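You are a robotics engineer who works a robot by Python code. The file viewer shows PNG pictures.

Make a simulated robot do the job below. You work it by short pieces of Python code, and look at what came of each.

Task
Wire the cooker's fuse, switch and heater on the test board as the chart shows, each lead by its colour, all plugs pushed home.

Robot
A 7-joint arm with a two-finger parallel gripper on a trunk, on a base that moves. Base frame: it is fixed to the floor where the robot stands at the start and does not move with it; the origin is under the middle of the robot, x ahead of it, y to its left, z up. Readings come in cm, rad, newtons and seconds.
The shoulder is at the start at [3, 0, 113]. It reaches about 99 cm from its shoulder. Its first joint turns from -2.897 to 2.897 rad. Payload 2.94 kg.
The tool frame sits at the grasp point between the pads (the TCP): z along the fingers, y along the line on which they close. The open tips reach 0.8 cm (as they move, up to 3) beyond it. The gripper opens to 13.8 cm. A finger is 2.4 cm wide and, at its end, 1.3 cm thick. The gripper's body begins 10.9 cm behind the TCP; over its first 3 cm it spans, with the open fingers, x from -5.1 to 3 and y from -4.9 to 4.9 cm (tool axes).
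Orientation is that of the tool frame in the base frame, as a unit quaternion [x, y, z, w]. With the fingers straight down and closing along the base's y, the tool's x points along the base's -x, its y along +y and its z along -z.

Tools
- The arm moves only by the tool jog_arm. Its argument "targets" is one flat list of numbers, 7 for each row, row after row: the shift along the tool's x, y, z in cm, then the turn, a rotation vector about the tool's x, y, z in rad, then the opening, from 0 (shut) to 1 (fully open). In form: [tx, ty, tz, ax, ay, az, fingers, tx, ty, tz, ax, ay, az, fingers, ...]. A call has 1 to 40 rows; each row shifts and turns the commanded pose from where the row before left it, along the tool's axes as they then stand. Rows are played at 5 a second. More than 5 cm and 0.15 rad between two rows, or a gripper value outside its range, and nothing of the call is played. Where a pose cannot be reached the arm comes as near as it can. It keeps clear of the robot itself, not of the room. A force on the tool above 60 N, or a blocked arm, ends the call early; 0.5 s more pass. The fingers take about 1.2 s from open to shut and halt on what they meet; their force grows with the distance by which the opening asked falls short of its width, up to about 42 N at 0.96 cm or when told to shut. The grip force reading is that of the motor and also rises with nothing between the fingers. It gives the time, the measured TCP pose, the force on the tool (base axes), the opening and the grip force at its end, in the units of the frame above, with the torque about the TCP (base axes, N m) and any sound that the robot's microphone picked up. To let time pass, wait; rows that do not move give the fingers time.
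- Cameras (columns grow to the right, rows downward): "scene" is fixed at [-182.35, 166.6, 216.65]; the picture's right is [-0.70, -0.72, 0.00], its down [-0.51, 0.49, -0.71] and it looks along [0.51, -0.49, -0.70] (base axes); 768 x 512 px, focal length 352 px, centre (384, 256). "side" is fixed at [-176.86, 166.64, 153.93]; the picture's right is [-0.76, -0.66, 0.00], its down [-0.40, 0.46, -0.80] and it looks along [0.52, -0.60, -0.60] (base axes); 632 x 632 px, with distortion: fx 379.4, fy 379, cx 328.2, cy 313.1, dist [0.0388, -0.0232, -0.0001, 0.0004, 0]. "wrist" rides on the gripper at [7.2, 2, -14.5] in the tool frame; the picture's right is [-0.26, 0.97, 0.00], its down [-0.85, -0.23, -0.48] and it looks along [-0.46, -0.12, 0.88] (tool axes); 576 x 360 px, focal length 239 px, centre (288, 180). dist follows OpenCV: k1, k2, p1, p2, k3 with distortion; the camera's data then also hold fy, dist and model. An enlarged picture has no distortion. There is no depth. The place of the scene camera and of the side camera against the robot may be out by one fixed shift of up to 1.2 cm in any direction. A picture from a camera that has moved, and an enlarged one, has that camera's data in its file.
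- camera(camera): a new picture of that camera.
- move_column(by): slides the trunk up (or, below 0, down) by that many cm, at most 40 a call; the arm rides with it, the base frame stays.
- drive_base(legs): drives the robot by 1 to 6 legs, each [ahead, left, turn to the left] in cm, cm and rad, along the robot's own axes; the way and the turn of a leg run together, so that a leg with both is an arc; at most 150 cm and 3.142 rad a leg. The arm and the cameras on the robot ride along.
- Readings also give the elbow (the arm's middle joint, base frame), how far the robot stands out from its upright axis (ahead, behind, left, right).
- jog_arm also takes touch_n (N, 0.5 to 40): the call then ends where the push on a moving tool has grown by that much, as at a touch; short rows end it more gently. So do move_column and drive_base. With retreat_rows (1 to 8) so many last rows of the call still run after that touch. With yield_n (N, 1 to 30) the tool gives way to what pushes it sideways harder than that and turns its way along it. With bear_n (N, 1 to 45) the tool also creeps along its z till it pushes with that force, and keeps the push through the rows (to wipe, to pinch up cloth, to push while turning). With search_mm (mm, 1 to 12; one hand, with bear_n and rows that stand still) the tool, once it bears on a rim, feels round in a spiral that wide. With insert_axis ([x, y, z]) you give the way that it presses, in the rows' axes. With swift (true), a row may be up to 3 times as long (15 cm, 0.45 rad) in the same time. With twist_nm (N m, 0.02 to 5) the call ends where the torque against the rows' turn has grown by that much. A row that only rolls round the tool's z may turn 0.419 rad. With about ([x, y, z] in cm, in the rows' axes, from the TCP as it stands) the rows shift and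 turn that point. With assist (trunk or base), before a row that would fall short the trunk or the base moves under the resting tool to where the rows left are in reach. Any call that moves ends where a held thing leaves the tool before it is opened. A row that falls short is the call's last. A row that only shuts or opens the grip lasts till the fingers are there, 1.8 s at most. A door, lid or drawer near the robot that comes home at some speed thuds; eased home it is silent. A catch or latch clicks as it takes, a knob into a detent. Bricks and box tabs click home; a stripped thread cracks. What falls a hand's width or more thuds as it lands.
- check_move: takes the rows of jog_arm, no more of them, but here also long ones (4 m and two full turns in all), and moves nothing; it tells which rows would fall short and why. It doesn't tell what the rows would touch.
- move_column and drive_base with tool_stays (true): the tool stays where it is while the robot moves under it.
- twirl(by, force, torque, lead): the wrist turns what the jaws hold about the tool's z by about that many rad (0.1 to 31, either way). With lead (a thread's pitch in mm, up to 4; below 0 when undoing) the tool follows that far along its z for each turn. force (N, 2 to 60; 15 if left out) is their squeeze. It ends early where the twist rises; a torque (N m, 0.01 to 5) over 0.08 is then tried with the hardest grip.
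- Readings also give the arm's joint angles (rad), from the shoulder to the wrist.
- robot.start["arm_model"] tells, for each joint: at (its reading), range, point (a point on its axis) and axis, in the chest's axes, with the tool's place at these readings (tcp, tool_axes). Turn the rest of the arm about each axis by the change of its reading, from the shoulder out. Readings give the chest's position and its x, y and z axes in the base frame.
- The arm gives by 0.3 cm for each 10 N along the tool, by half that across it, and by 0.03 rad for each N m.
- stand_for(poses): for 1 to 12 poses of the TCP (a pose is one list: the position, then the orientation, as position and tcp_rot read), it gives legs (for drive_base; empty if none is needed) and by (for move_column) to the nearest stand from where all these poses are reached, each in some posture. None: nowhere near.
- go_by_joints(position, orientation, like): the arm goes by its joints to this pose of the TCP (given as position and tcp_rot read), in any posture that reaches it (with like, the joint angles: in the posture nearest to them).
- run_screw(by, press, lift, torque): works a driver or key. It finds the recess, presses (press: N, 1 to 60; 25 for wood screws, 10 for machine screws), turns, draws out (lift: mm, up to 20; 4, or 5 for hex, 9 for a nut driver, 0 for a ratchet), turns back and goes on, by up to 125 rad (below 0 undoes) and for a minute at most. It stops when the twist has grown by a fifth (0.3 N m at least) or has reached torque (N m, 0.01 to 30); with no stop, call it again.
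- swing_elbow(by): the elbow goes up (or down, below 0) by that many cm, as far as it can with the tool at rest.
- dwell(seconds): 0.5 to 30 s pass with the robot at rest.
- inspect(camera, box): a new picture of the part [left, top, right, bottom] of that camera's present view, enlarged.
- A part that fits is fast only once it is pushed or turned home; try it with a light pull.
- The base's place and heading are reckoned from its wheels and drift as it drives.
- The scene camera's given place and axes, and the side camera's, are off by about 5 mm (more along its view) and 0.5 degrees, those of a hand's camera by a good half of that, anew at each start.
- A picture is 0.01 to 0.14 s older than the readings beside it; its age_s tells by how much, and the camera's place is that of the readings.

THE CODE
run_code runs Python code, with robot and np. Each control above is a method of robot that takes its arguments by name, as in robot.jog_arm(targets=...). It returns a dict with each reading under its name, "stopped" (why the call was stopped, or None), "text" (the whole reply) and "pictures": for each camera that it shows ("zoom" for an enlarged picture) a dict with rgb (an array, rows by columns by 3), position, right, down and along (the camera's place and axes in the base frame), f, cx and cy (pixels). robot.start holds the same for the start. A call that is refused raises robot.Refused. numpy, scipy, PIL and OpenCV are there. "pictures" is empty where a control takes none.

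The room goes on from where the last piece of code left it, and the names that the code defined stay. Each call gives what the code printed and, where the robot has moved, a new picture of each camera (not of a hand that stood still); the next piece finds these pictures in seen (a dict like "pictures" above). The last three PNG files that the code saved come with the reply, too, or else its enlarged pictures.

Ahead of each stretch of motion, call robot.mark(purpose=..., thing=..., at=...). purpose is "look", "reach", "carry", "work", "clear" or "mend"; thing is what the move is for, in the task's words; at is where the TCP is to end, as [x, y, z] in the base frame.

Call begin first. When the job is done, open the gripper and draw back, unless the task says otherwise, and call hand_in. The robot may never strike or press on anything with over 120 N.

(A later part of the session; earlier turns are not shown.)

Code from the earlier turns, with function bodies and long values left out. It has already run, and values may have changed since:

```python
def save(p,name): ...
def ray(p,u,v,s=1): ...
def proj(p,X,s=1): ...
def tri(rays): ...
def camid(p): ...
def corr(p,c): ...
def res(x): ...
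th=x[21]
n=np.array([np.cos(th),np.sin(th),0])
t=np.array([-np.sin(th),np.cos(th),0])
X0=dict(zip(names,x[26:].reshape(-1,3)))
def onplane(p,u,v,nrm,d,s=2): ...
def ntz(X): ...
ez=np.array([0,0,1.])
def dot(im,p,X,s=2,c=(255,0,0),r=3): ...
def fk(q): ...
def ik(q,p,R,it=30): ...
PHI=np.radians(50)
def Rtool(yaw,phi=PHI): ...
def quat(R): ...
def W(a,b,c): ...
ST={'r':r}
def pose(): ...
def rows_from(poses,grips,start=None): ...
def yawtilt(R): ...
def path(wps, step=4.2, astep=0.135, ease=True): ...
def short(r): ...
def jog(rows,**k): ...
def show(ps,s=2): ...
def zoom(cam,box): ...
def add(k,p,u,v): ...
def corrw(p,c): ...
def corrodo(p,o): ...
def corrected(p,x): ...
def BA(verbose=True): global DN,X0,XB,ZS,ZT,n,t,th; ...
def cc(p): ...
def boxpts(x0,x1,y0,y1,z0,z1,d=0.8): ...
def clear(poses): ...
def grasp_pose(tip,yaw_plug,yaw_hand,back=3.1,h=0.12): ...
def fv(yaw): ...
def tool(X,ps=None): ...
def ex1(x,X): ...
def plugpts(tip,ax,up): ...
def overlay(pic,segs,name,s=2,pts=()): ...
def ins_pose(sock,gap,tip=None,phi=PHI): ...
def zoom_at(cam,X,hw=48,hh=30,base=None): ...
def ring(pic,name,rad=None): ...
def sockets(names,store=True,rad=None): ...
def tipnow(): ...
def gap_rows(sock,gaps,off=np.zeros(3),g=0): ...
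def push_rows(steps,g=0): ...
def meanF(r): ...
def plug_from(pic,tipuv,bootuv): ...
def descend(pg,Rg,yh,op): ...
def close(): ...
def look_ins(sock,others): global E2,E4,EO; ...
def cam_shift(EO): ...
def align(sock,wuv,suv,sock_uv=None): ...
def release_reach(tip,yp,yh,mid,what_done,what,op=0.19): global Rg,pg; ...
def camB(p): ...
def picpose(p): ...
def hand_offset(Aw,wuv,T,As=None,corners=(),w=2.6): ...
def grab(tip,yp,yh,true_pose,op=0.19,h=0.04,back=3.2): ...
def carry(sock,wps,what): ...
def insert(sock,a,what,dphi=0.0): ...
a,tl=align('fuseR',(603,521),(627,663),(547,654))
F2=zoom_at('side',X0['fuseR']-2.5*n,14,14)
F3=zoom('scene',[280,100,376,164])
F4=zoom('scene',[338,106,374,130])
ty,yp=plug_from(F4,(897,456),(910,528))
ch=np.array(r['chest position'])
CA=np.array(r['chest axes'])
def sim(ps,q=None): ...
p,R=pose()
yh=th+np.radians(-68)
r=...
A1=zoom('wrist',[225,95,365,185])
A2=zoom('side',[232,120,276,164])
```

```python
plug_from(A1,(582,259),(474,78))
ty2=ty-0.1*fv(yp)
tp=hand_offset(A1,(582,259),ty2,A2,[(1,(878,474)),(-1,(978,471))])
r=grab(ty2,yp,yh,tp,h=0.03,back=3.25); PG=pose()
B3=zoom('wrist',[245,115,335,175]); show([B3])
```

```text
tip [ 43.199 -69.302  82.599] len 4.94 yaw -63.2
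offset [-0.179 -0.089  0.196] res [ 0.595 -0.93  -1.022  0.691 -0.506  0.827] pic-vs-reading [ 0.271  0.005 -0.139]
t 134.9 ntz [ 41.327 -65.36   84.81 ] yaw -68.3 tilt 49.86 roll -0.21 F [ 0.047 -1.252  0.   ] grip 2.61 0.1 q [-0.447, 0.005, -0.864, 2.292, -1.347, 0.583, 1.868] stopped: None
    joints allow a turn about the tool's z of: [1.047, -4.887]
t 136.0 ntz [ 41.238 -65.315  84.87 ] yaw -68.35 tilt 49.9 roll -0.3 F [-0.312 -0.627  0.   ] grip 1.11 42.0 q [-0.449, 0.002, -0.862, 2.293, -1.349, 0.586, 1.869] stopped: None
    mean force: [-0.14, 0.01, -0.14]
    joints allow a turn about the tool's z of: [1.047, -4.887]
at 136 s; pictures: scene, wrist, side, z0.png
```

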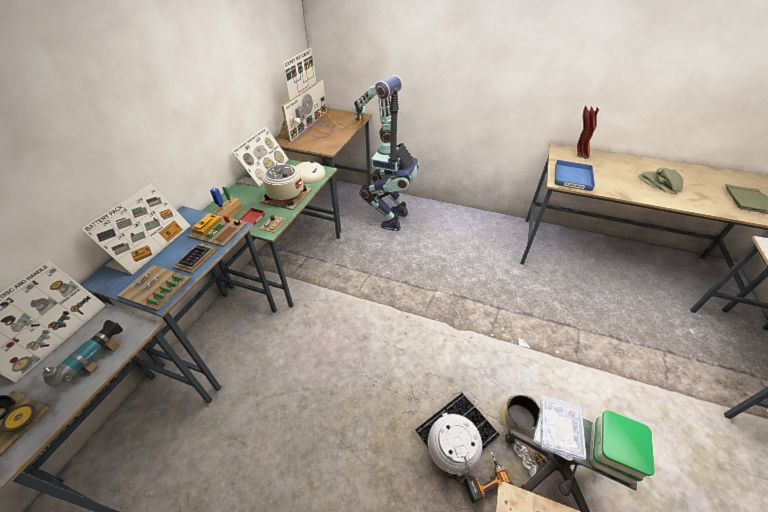

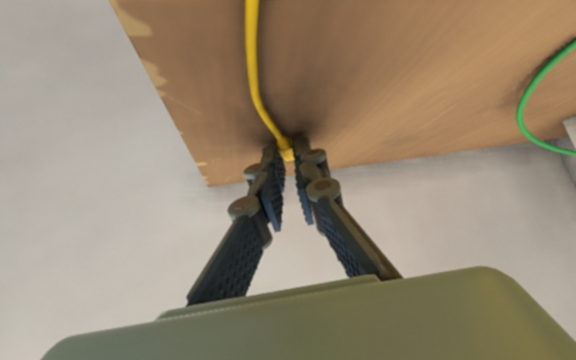

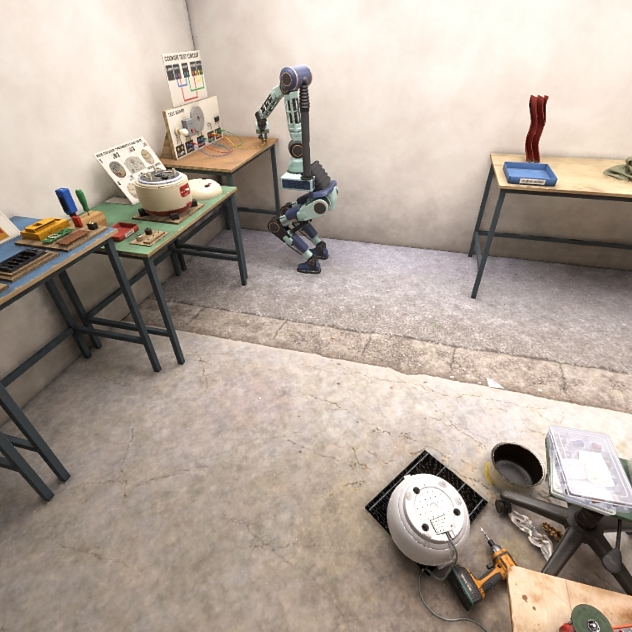

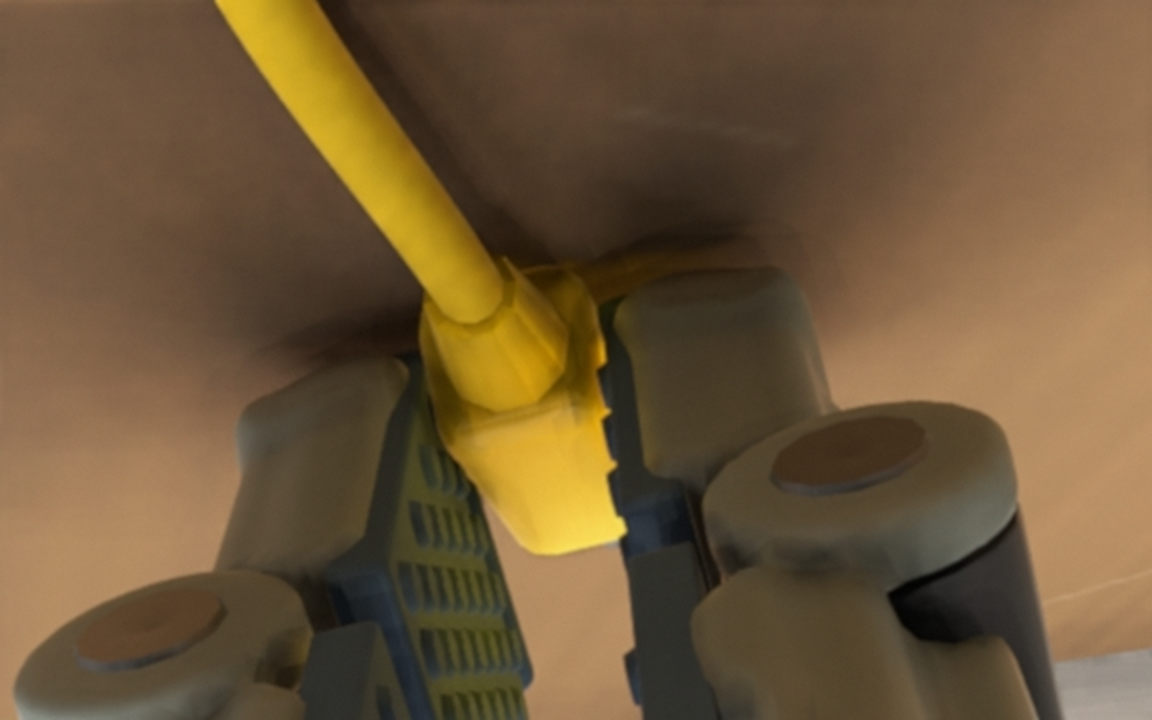

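```python
TIP=np.array([-1.4,0.0,5.2])
p,R=pose()
r=carry('swL',[(p+3.2*ez+1.5*n+0.6*t,th+np.radians(-63),PHI),(W(54,-61.5,92),th+np.radians(-33),PHI),(W(63.5,-60.8,91.5),th+np.radians(-9),PHI)],'yellow lead, right plug, to the switch left socket')
look_ins('swL',['lampR','fuseL','heatR'])
```

```text
12 {'bulb': (44.04, 'body'), 'box': (31.22, 'body'), 'board': (3.86, 'fingers'), 'parts': (4.38, 'knuckles'), 'table': (3.96, 'fingers')}
every row is in reach
t 139.3 ntz [ 70.83  -60.619  90.43 ] yaw -0.08 tilt 50.06 roll -0.07 F [ 0.269 -0.581 -0.2  ] grip 1.04 42.0 q [0.234, 0.508, -0.443, 1.466, 1.114, 0.693, -1.26] stopped: None
    joints allow a turn about the tool's z of: [4.363, -3.142]
[ 70.873 -60.766  90.283]
swL dt,dz,r [0.108 0.11  1.   ] n 23 err 0.004
fuseL dt,dz,r [0.15  0.113 1.   ] n 21 err 0.006
heatR dt,dz,r [0.137 0.106 1.   ] n 20 err 0.009
at 139 s; pictures: scene, wrist, side, z0.png, z1.png
```

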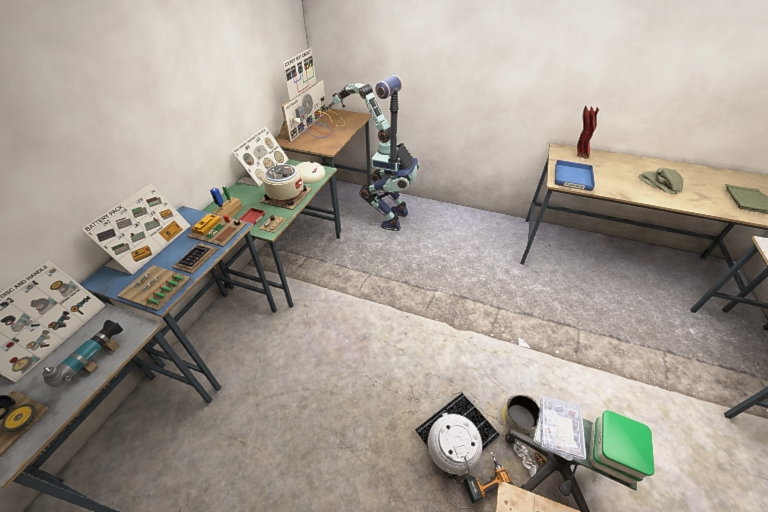

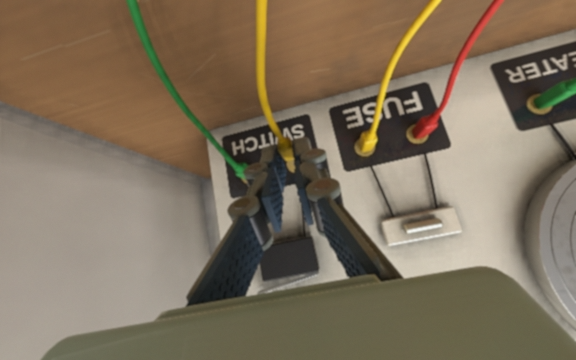

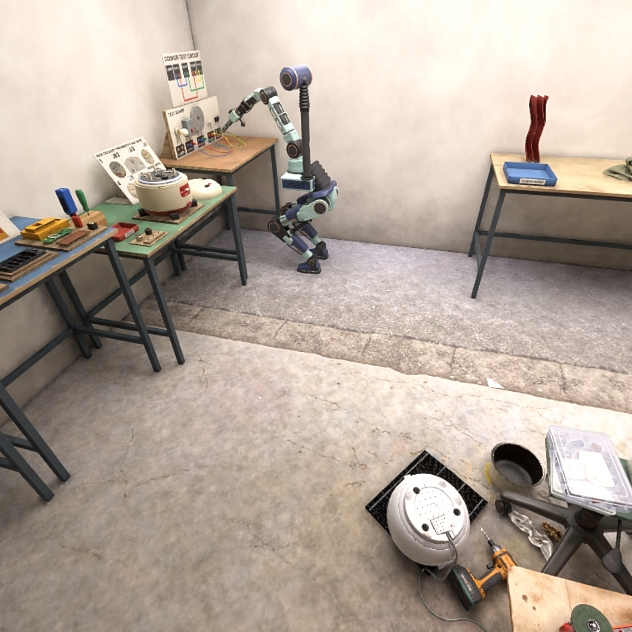

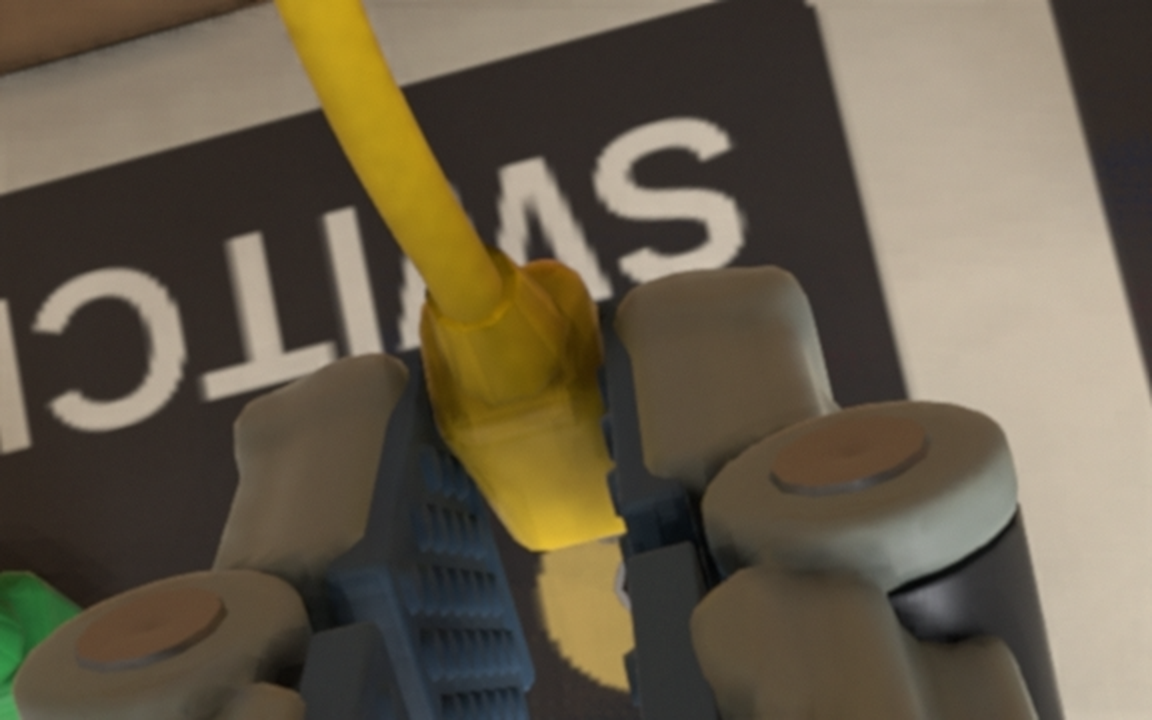

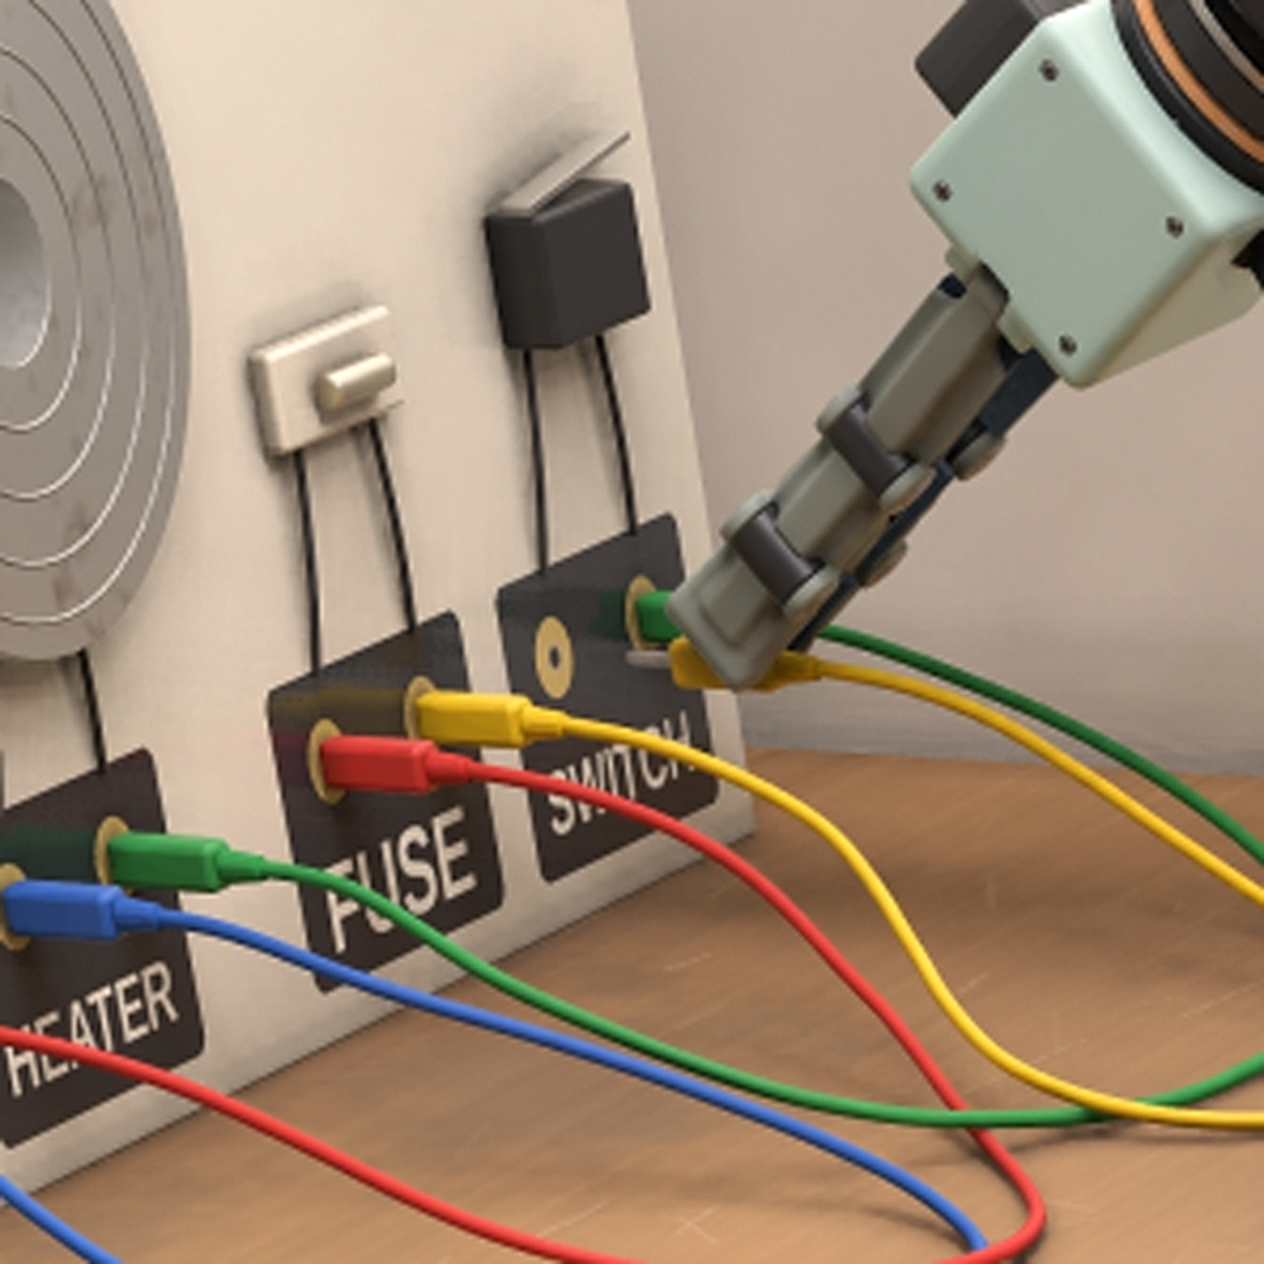

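```python
a,tl=align('swL',(613,527),(626,658),(554,657))
ok=insert('swL',a,'yellow plug into the switch left socket')
F2=zoom_at('side',X0['swL']-2.5*n,14,14); show([F2])
```

```text
side bias [-0.406  0.963]
shift [ 0.035 -0.117 -0.118] tip in tool [-1.452 -0.025  5.211] miss [0.0, 0.0] to go [ 1.965  0.003 -0.066]
t 140.9 ntz [ 73.169 -60.61   90.43 ] yaw 0.02 tilt 49.8 roll -0.06 F [-2.819  1.068  0.9  ] grip 1.04 41.7 q [0.23, 0.569, -0.443, 1.375, 1.096, 0.705, -1.204] stopped: None
    joints allow a turn about the tool's z of: [4.189, -3.142]
t 143.2 ntz [ 74.256 -60.603  90.4  ] yaw 0.23 tilt 49.24 roll 0.24 F [-16.376   4.352   1.3  ] grip 1.04 42.1 q [0.229, 0.607, -0.454, 1.309, 1.07, 0.73, -1.15] stopped: None
    joints allow a turn about the tool's z of: [4.189, -3.142]
    heard: snap
depth 1.46
t 144.5 ntz [ 74.215 -60.595  90.17 ] yaw -0.19 tilt 50.17 roll -0.05 F [ 2.415 -0.085  2.2  ] grip 1.04 41.7 q [0.23, 0.592, -0.44, 1.339, 1.091, 0.702, -1.182] stopped: None
    mean force: [0.36, 0.41, 1.86]
    joints allow a turn about the tool's z of: [4.189, -3.142]
pull [0.505 0.207 1.86 ] moved [-0.04   0.009 -0.23 ] depth 1.42
at 145 s; pictures: scene, wrist, side, z0.png
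```

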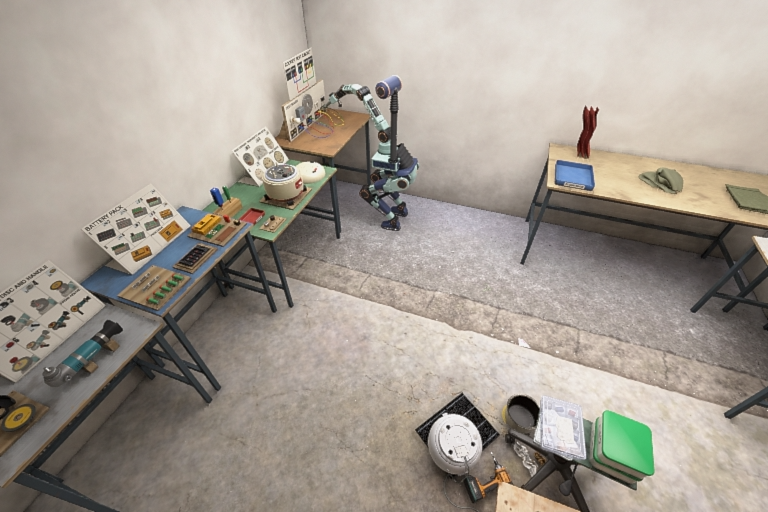

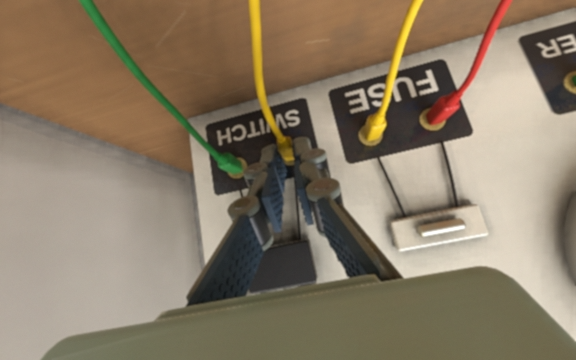

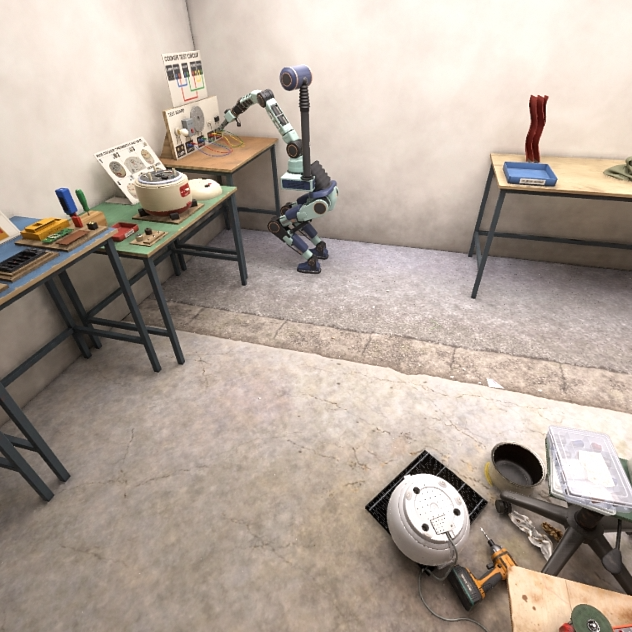

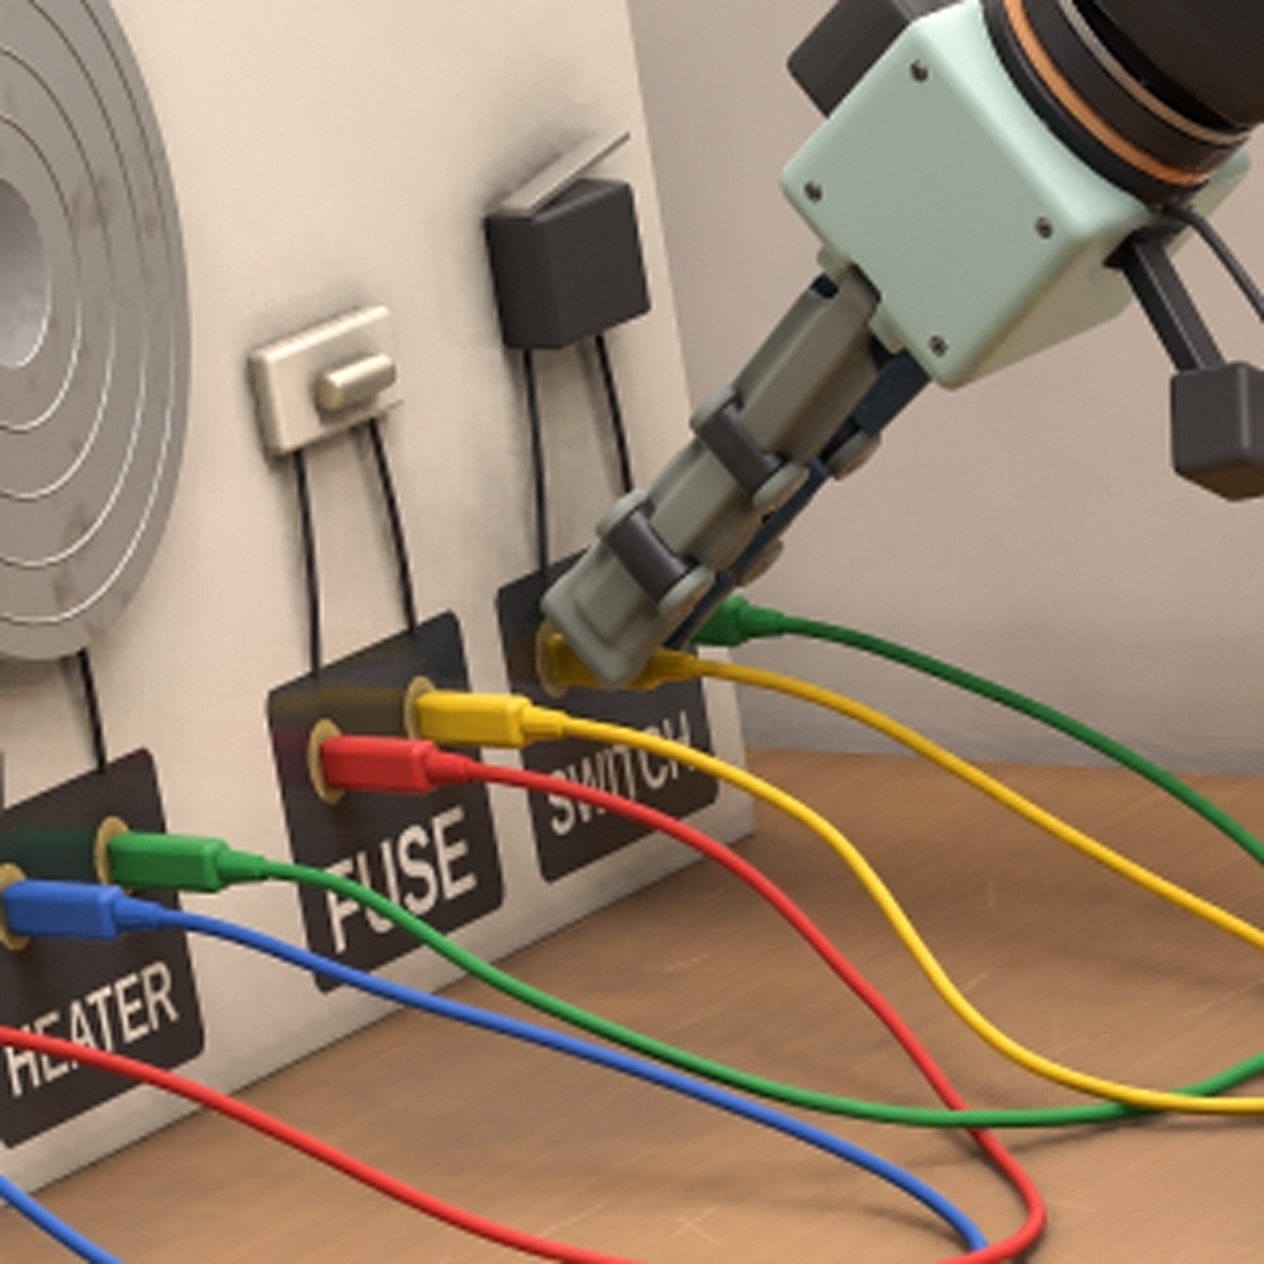

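```python
p1=pose()[0]
r=jog(push_rows([-0.1,0,0])); Fm=meanF(r); mv=ntz(pose()[0]-p1); print(Fm,mv)
if Fm[0]>2 and mv[0]>-0.25:
    p,R=pose()
    end=W(54,-50,103)
    ps=path([(p-2.6*n+2.4*ez,th,PHI),(p-9*n+7.5*ez+2*t,th,PHI),(end,th,np.radians(42))])
    print(clear(ps[1:]))
    gr=[0.19]*2+list(np.minimum(1,np.linspace(0.3,1.3,len(ps)-2)))
    robot.mark(purpose='clear',thing='yellow plug in the switch left socket',at=[float(v) for v in end])
    r=jog([0,0,0,0,0,0,0.19])
    r=jog(rows_from(ps,gr))
    Z1=zoom('side',[178,125,228,175]); Z2=zoom('scene',[275,45,385,165]); Z3=zoom('side',[155,45,215,105]); show([Z1,Z2,Z3])
```

```text
t 145.2 ntz [ 74.211 -60.604  90.17 ] yaw -0.19 tilt 50.17 roll -0.05 F [5.143 0.233 1.8  ] grip 1.04 41.3 q [0.232, 0.59, -0.438, 1.34, 1.093, 0.702, -1.183] stopped: None
    mean force: [4.55, 2.24, 1.2]
    joints allow a turn about the tool's z of: [4.189, -3.142]
[ 5.071 -0.022  1.2  ] [-0.004 -0.009  0.   ]
{'bulb': (38.14, 'fingers'), 'box': (27.64, 'fingers'), 'board': (4.82, 'fingers'), 'parts': (2.84, 'fingers'), 'table': (9.17, 'fingers')}
t 146.3 ntz [ 74.184 -60.613  90.2  ] yaw -0.13 tilt 50.34 roll 0.02 F [-0.269  0.134 -0.1  ] grip 2.58 0.0 q [0.232, 0.59, -0.438, 1.34, 1.093, 0.702, -1.183] stopped: None
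    mean force: [0.12, 0.3, 0.45]
    joints allow a turn about the tool's z of: [4.189, -3.142]
t 148.4 ntz [ 54.013 -50.127 103.03 ] yaw 0.27 tilt 41.82 roll -0.32 F [-0.224  0.223  0.   ] grip 13.75 0.0 q [-0.012, -0.087, -0.471, 1.738, 0.36, 0.846, -0.627] stopped: None
    joints allow a turn about the tool's z of: [3.665, -2.443]
at 148 s; pictures: scene, wrist, side, z0.png, z1.png, z2.png
```

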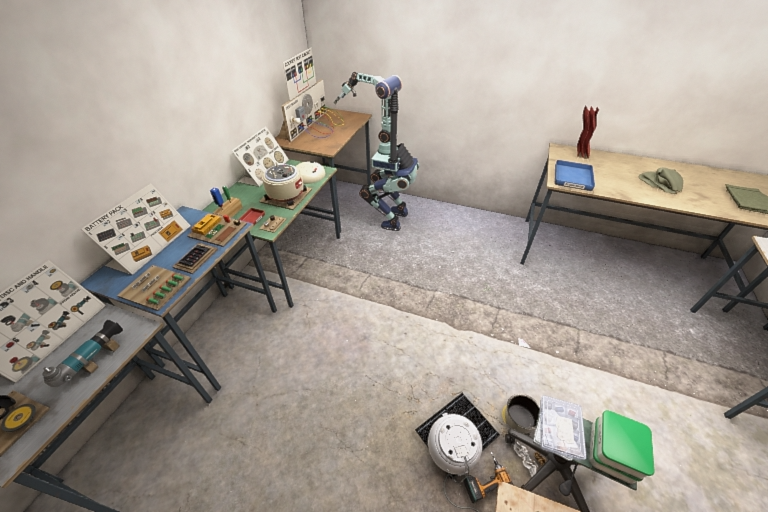

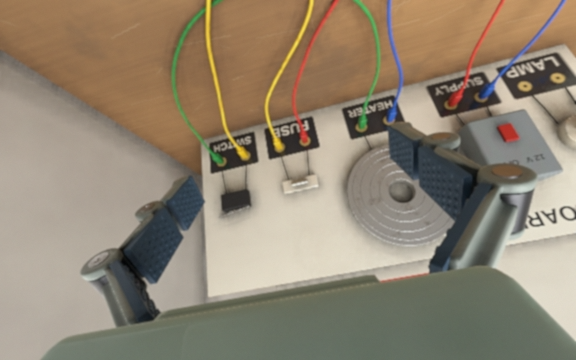

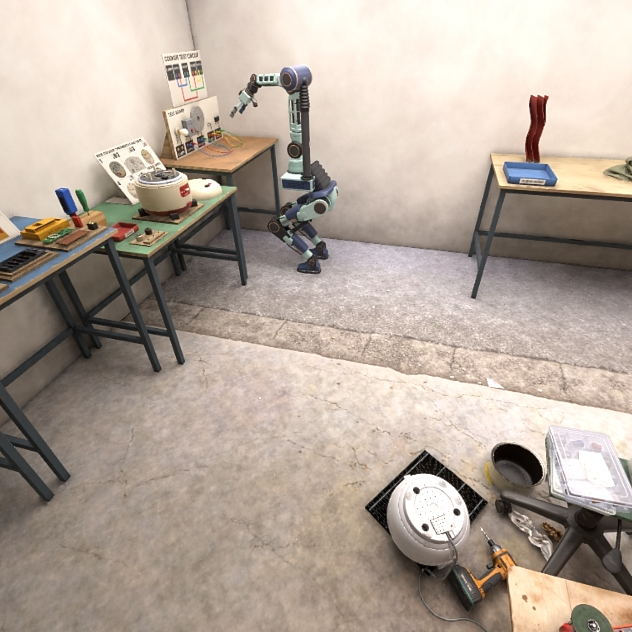

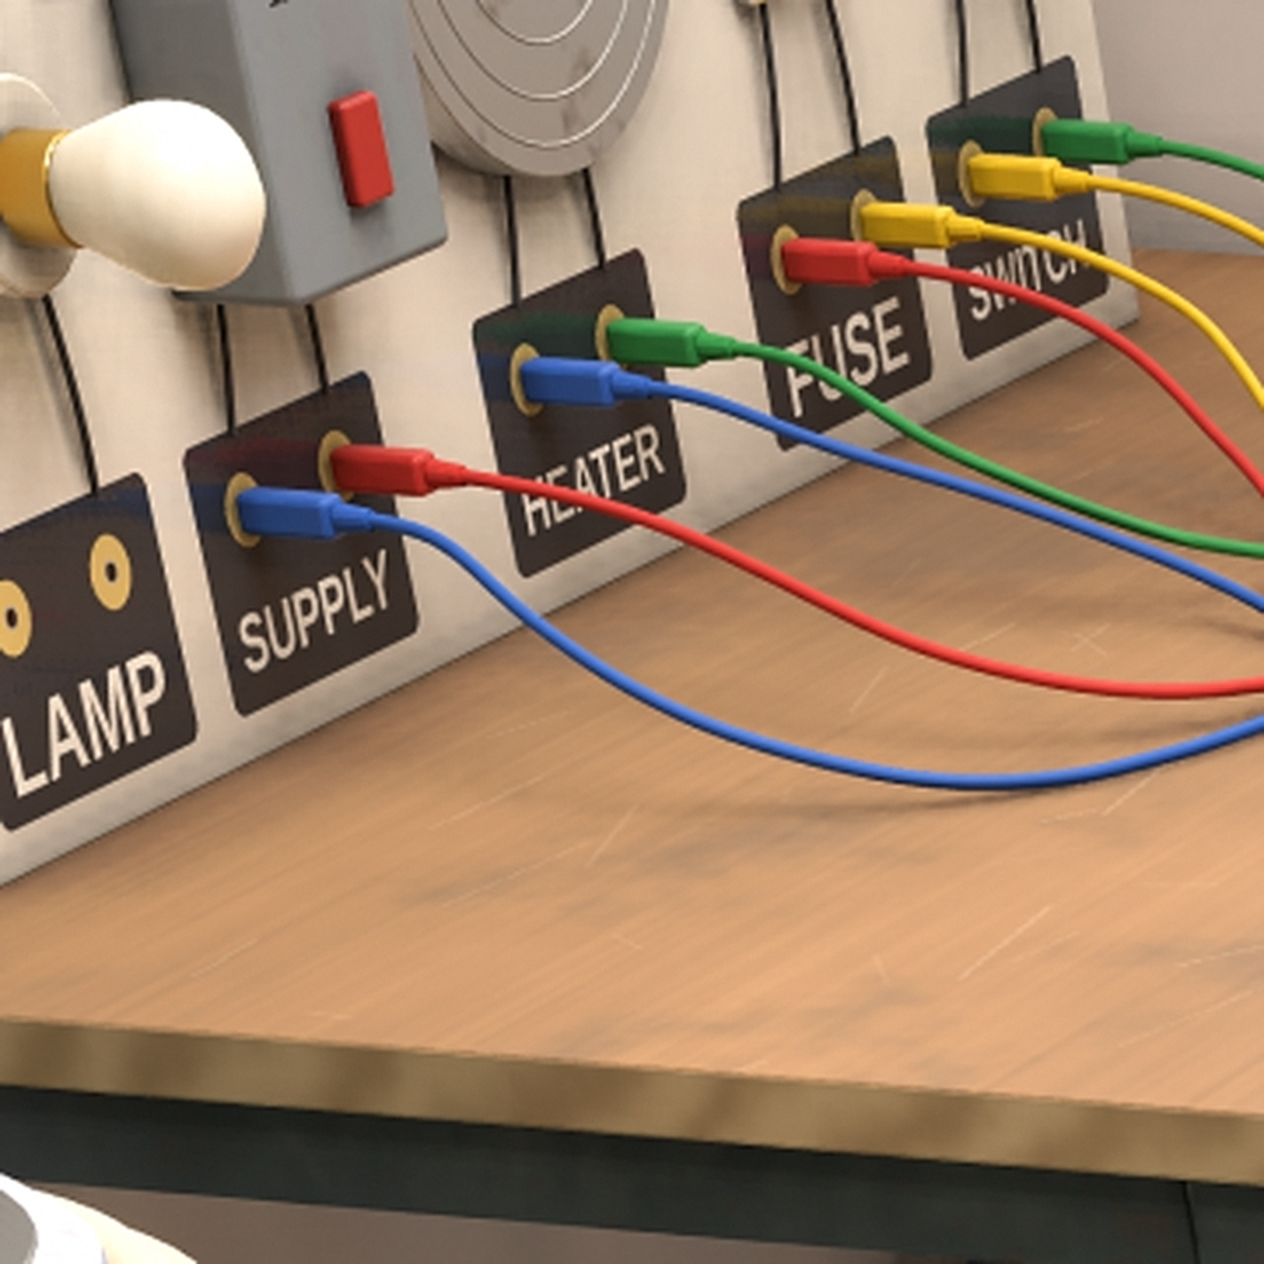

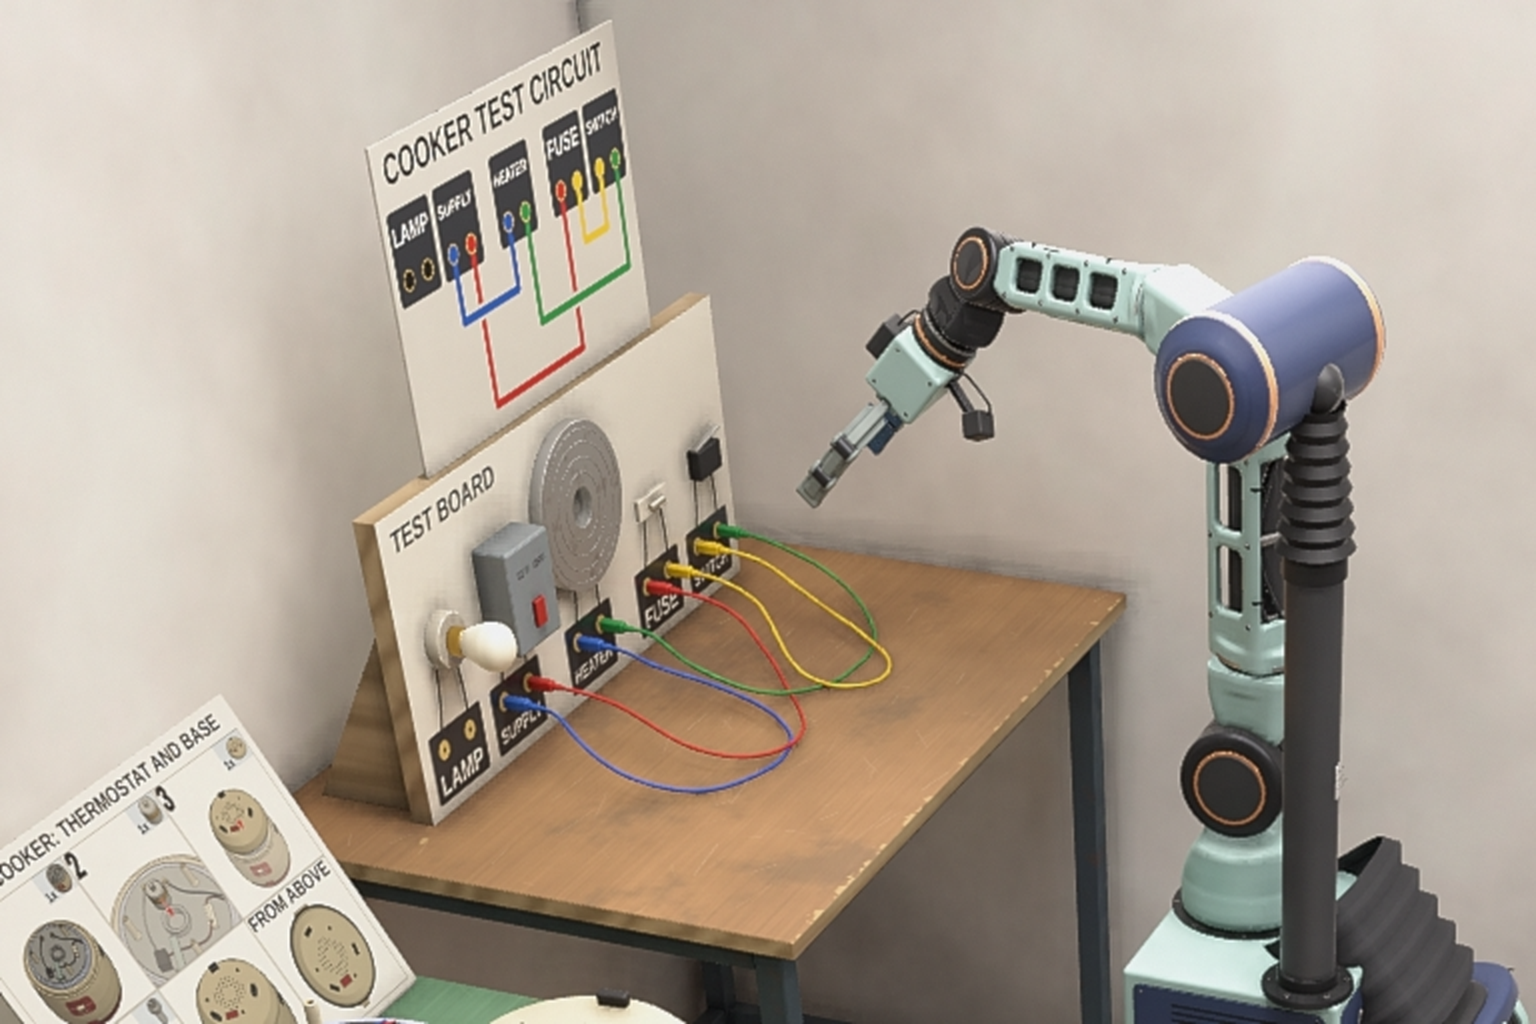

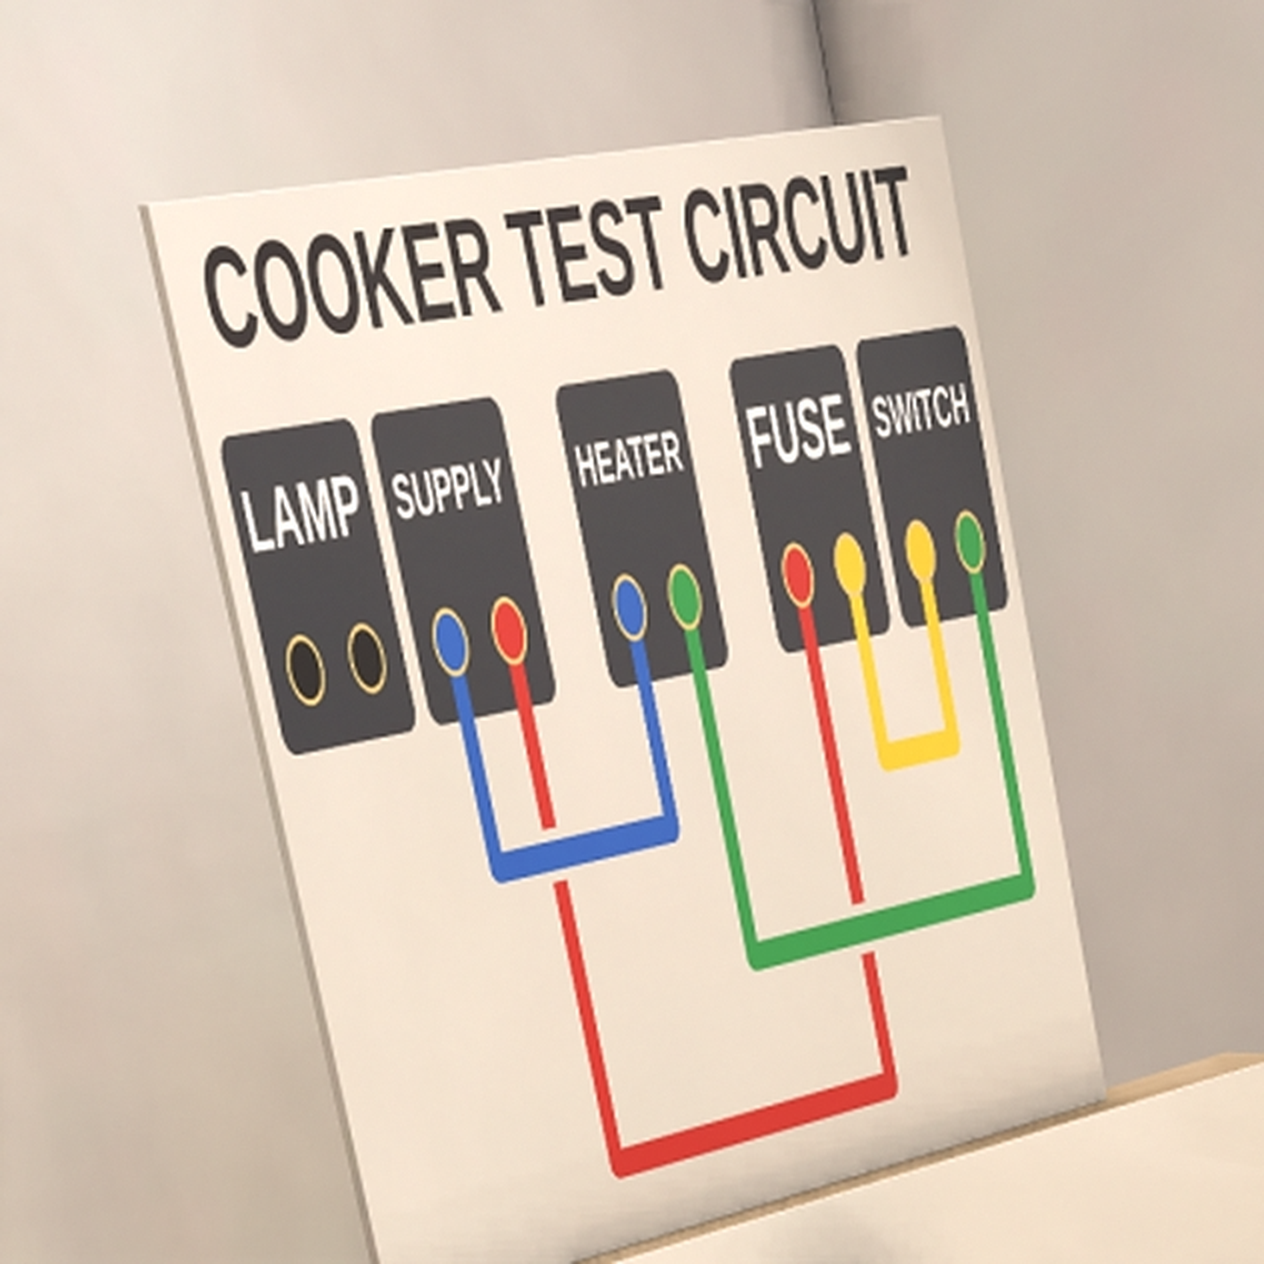

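Request:
hand_in()

```text
Handed in.
```

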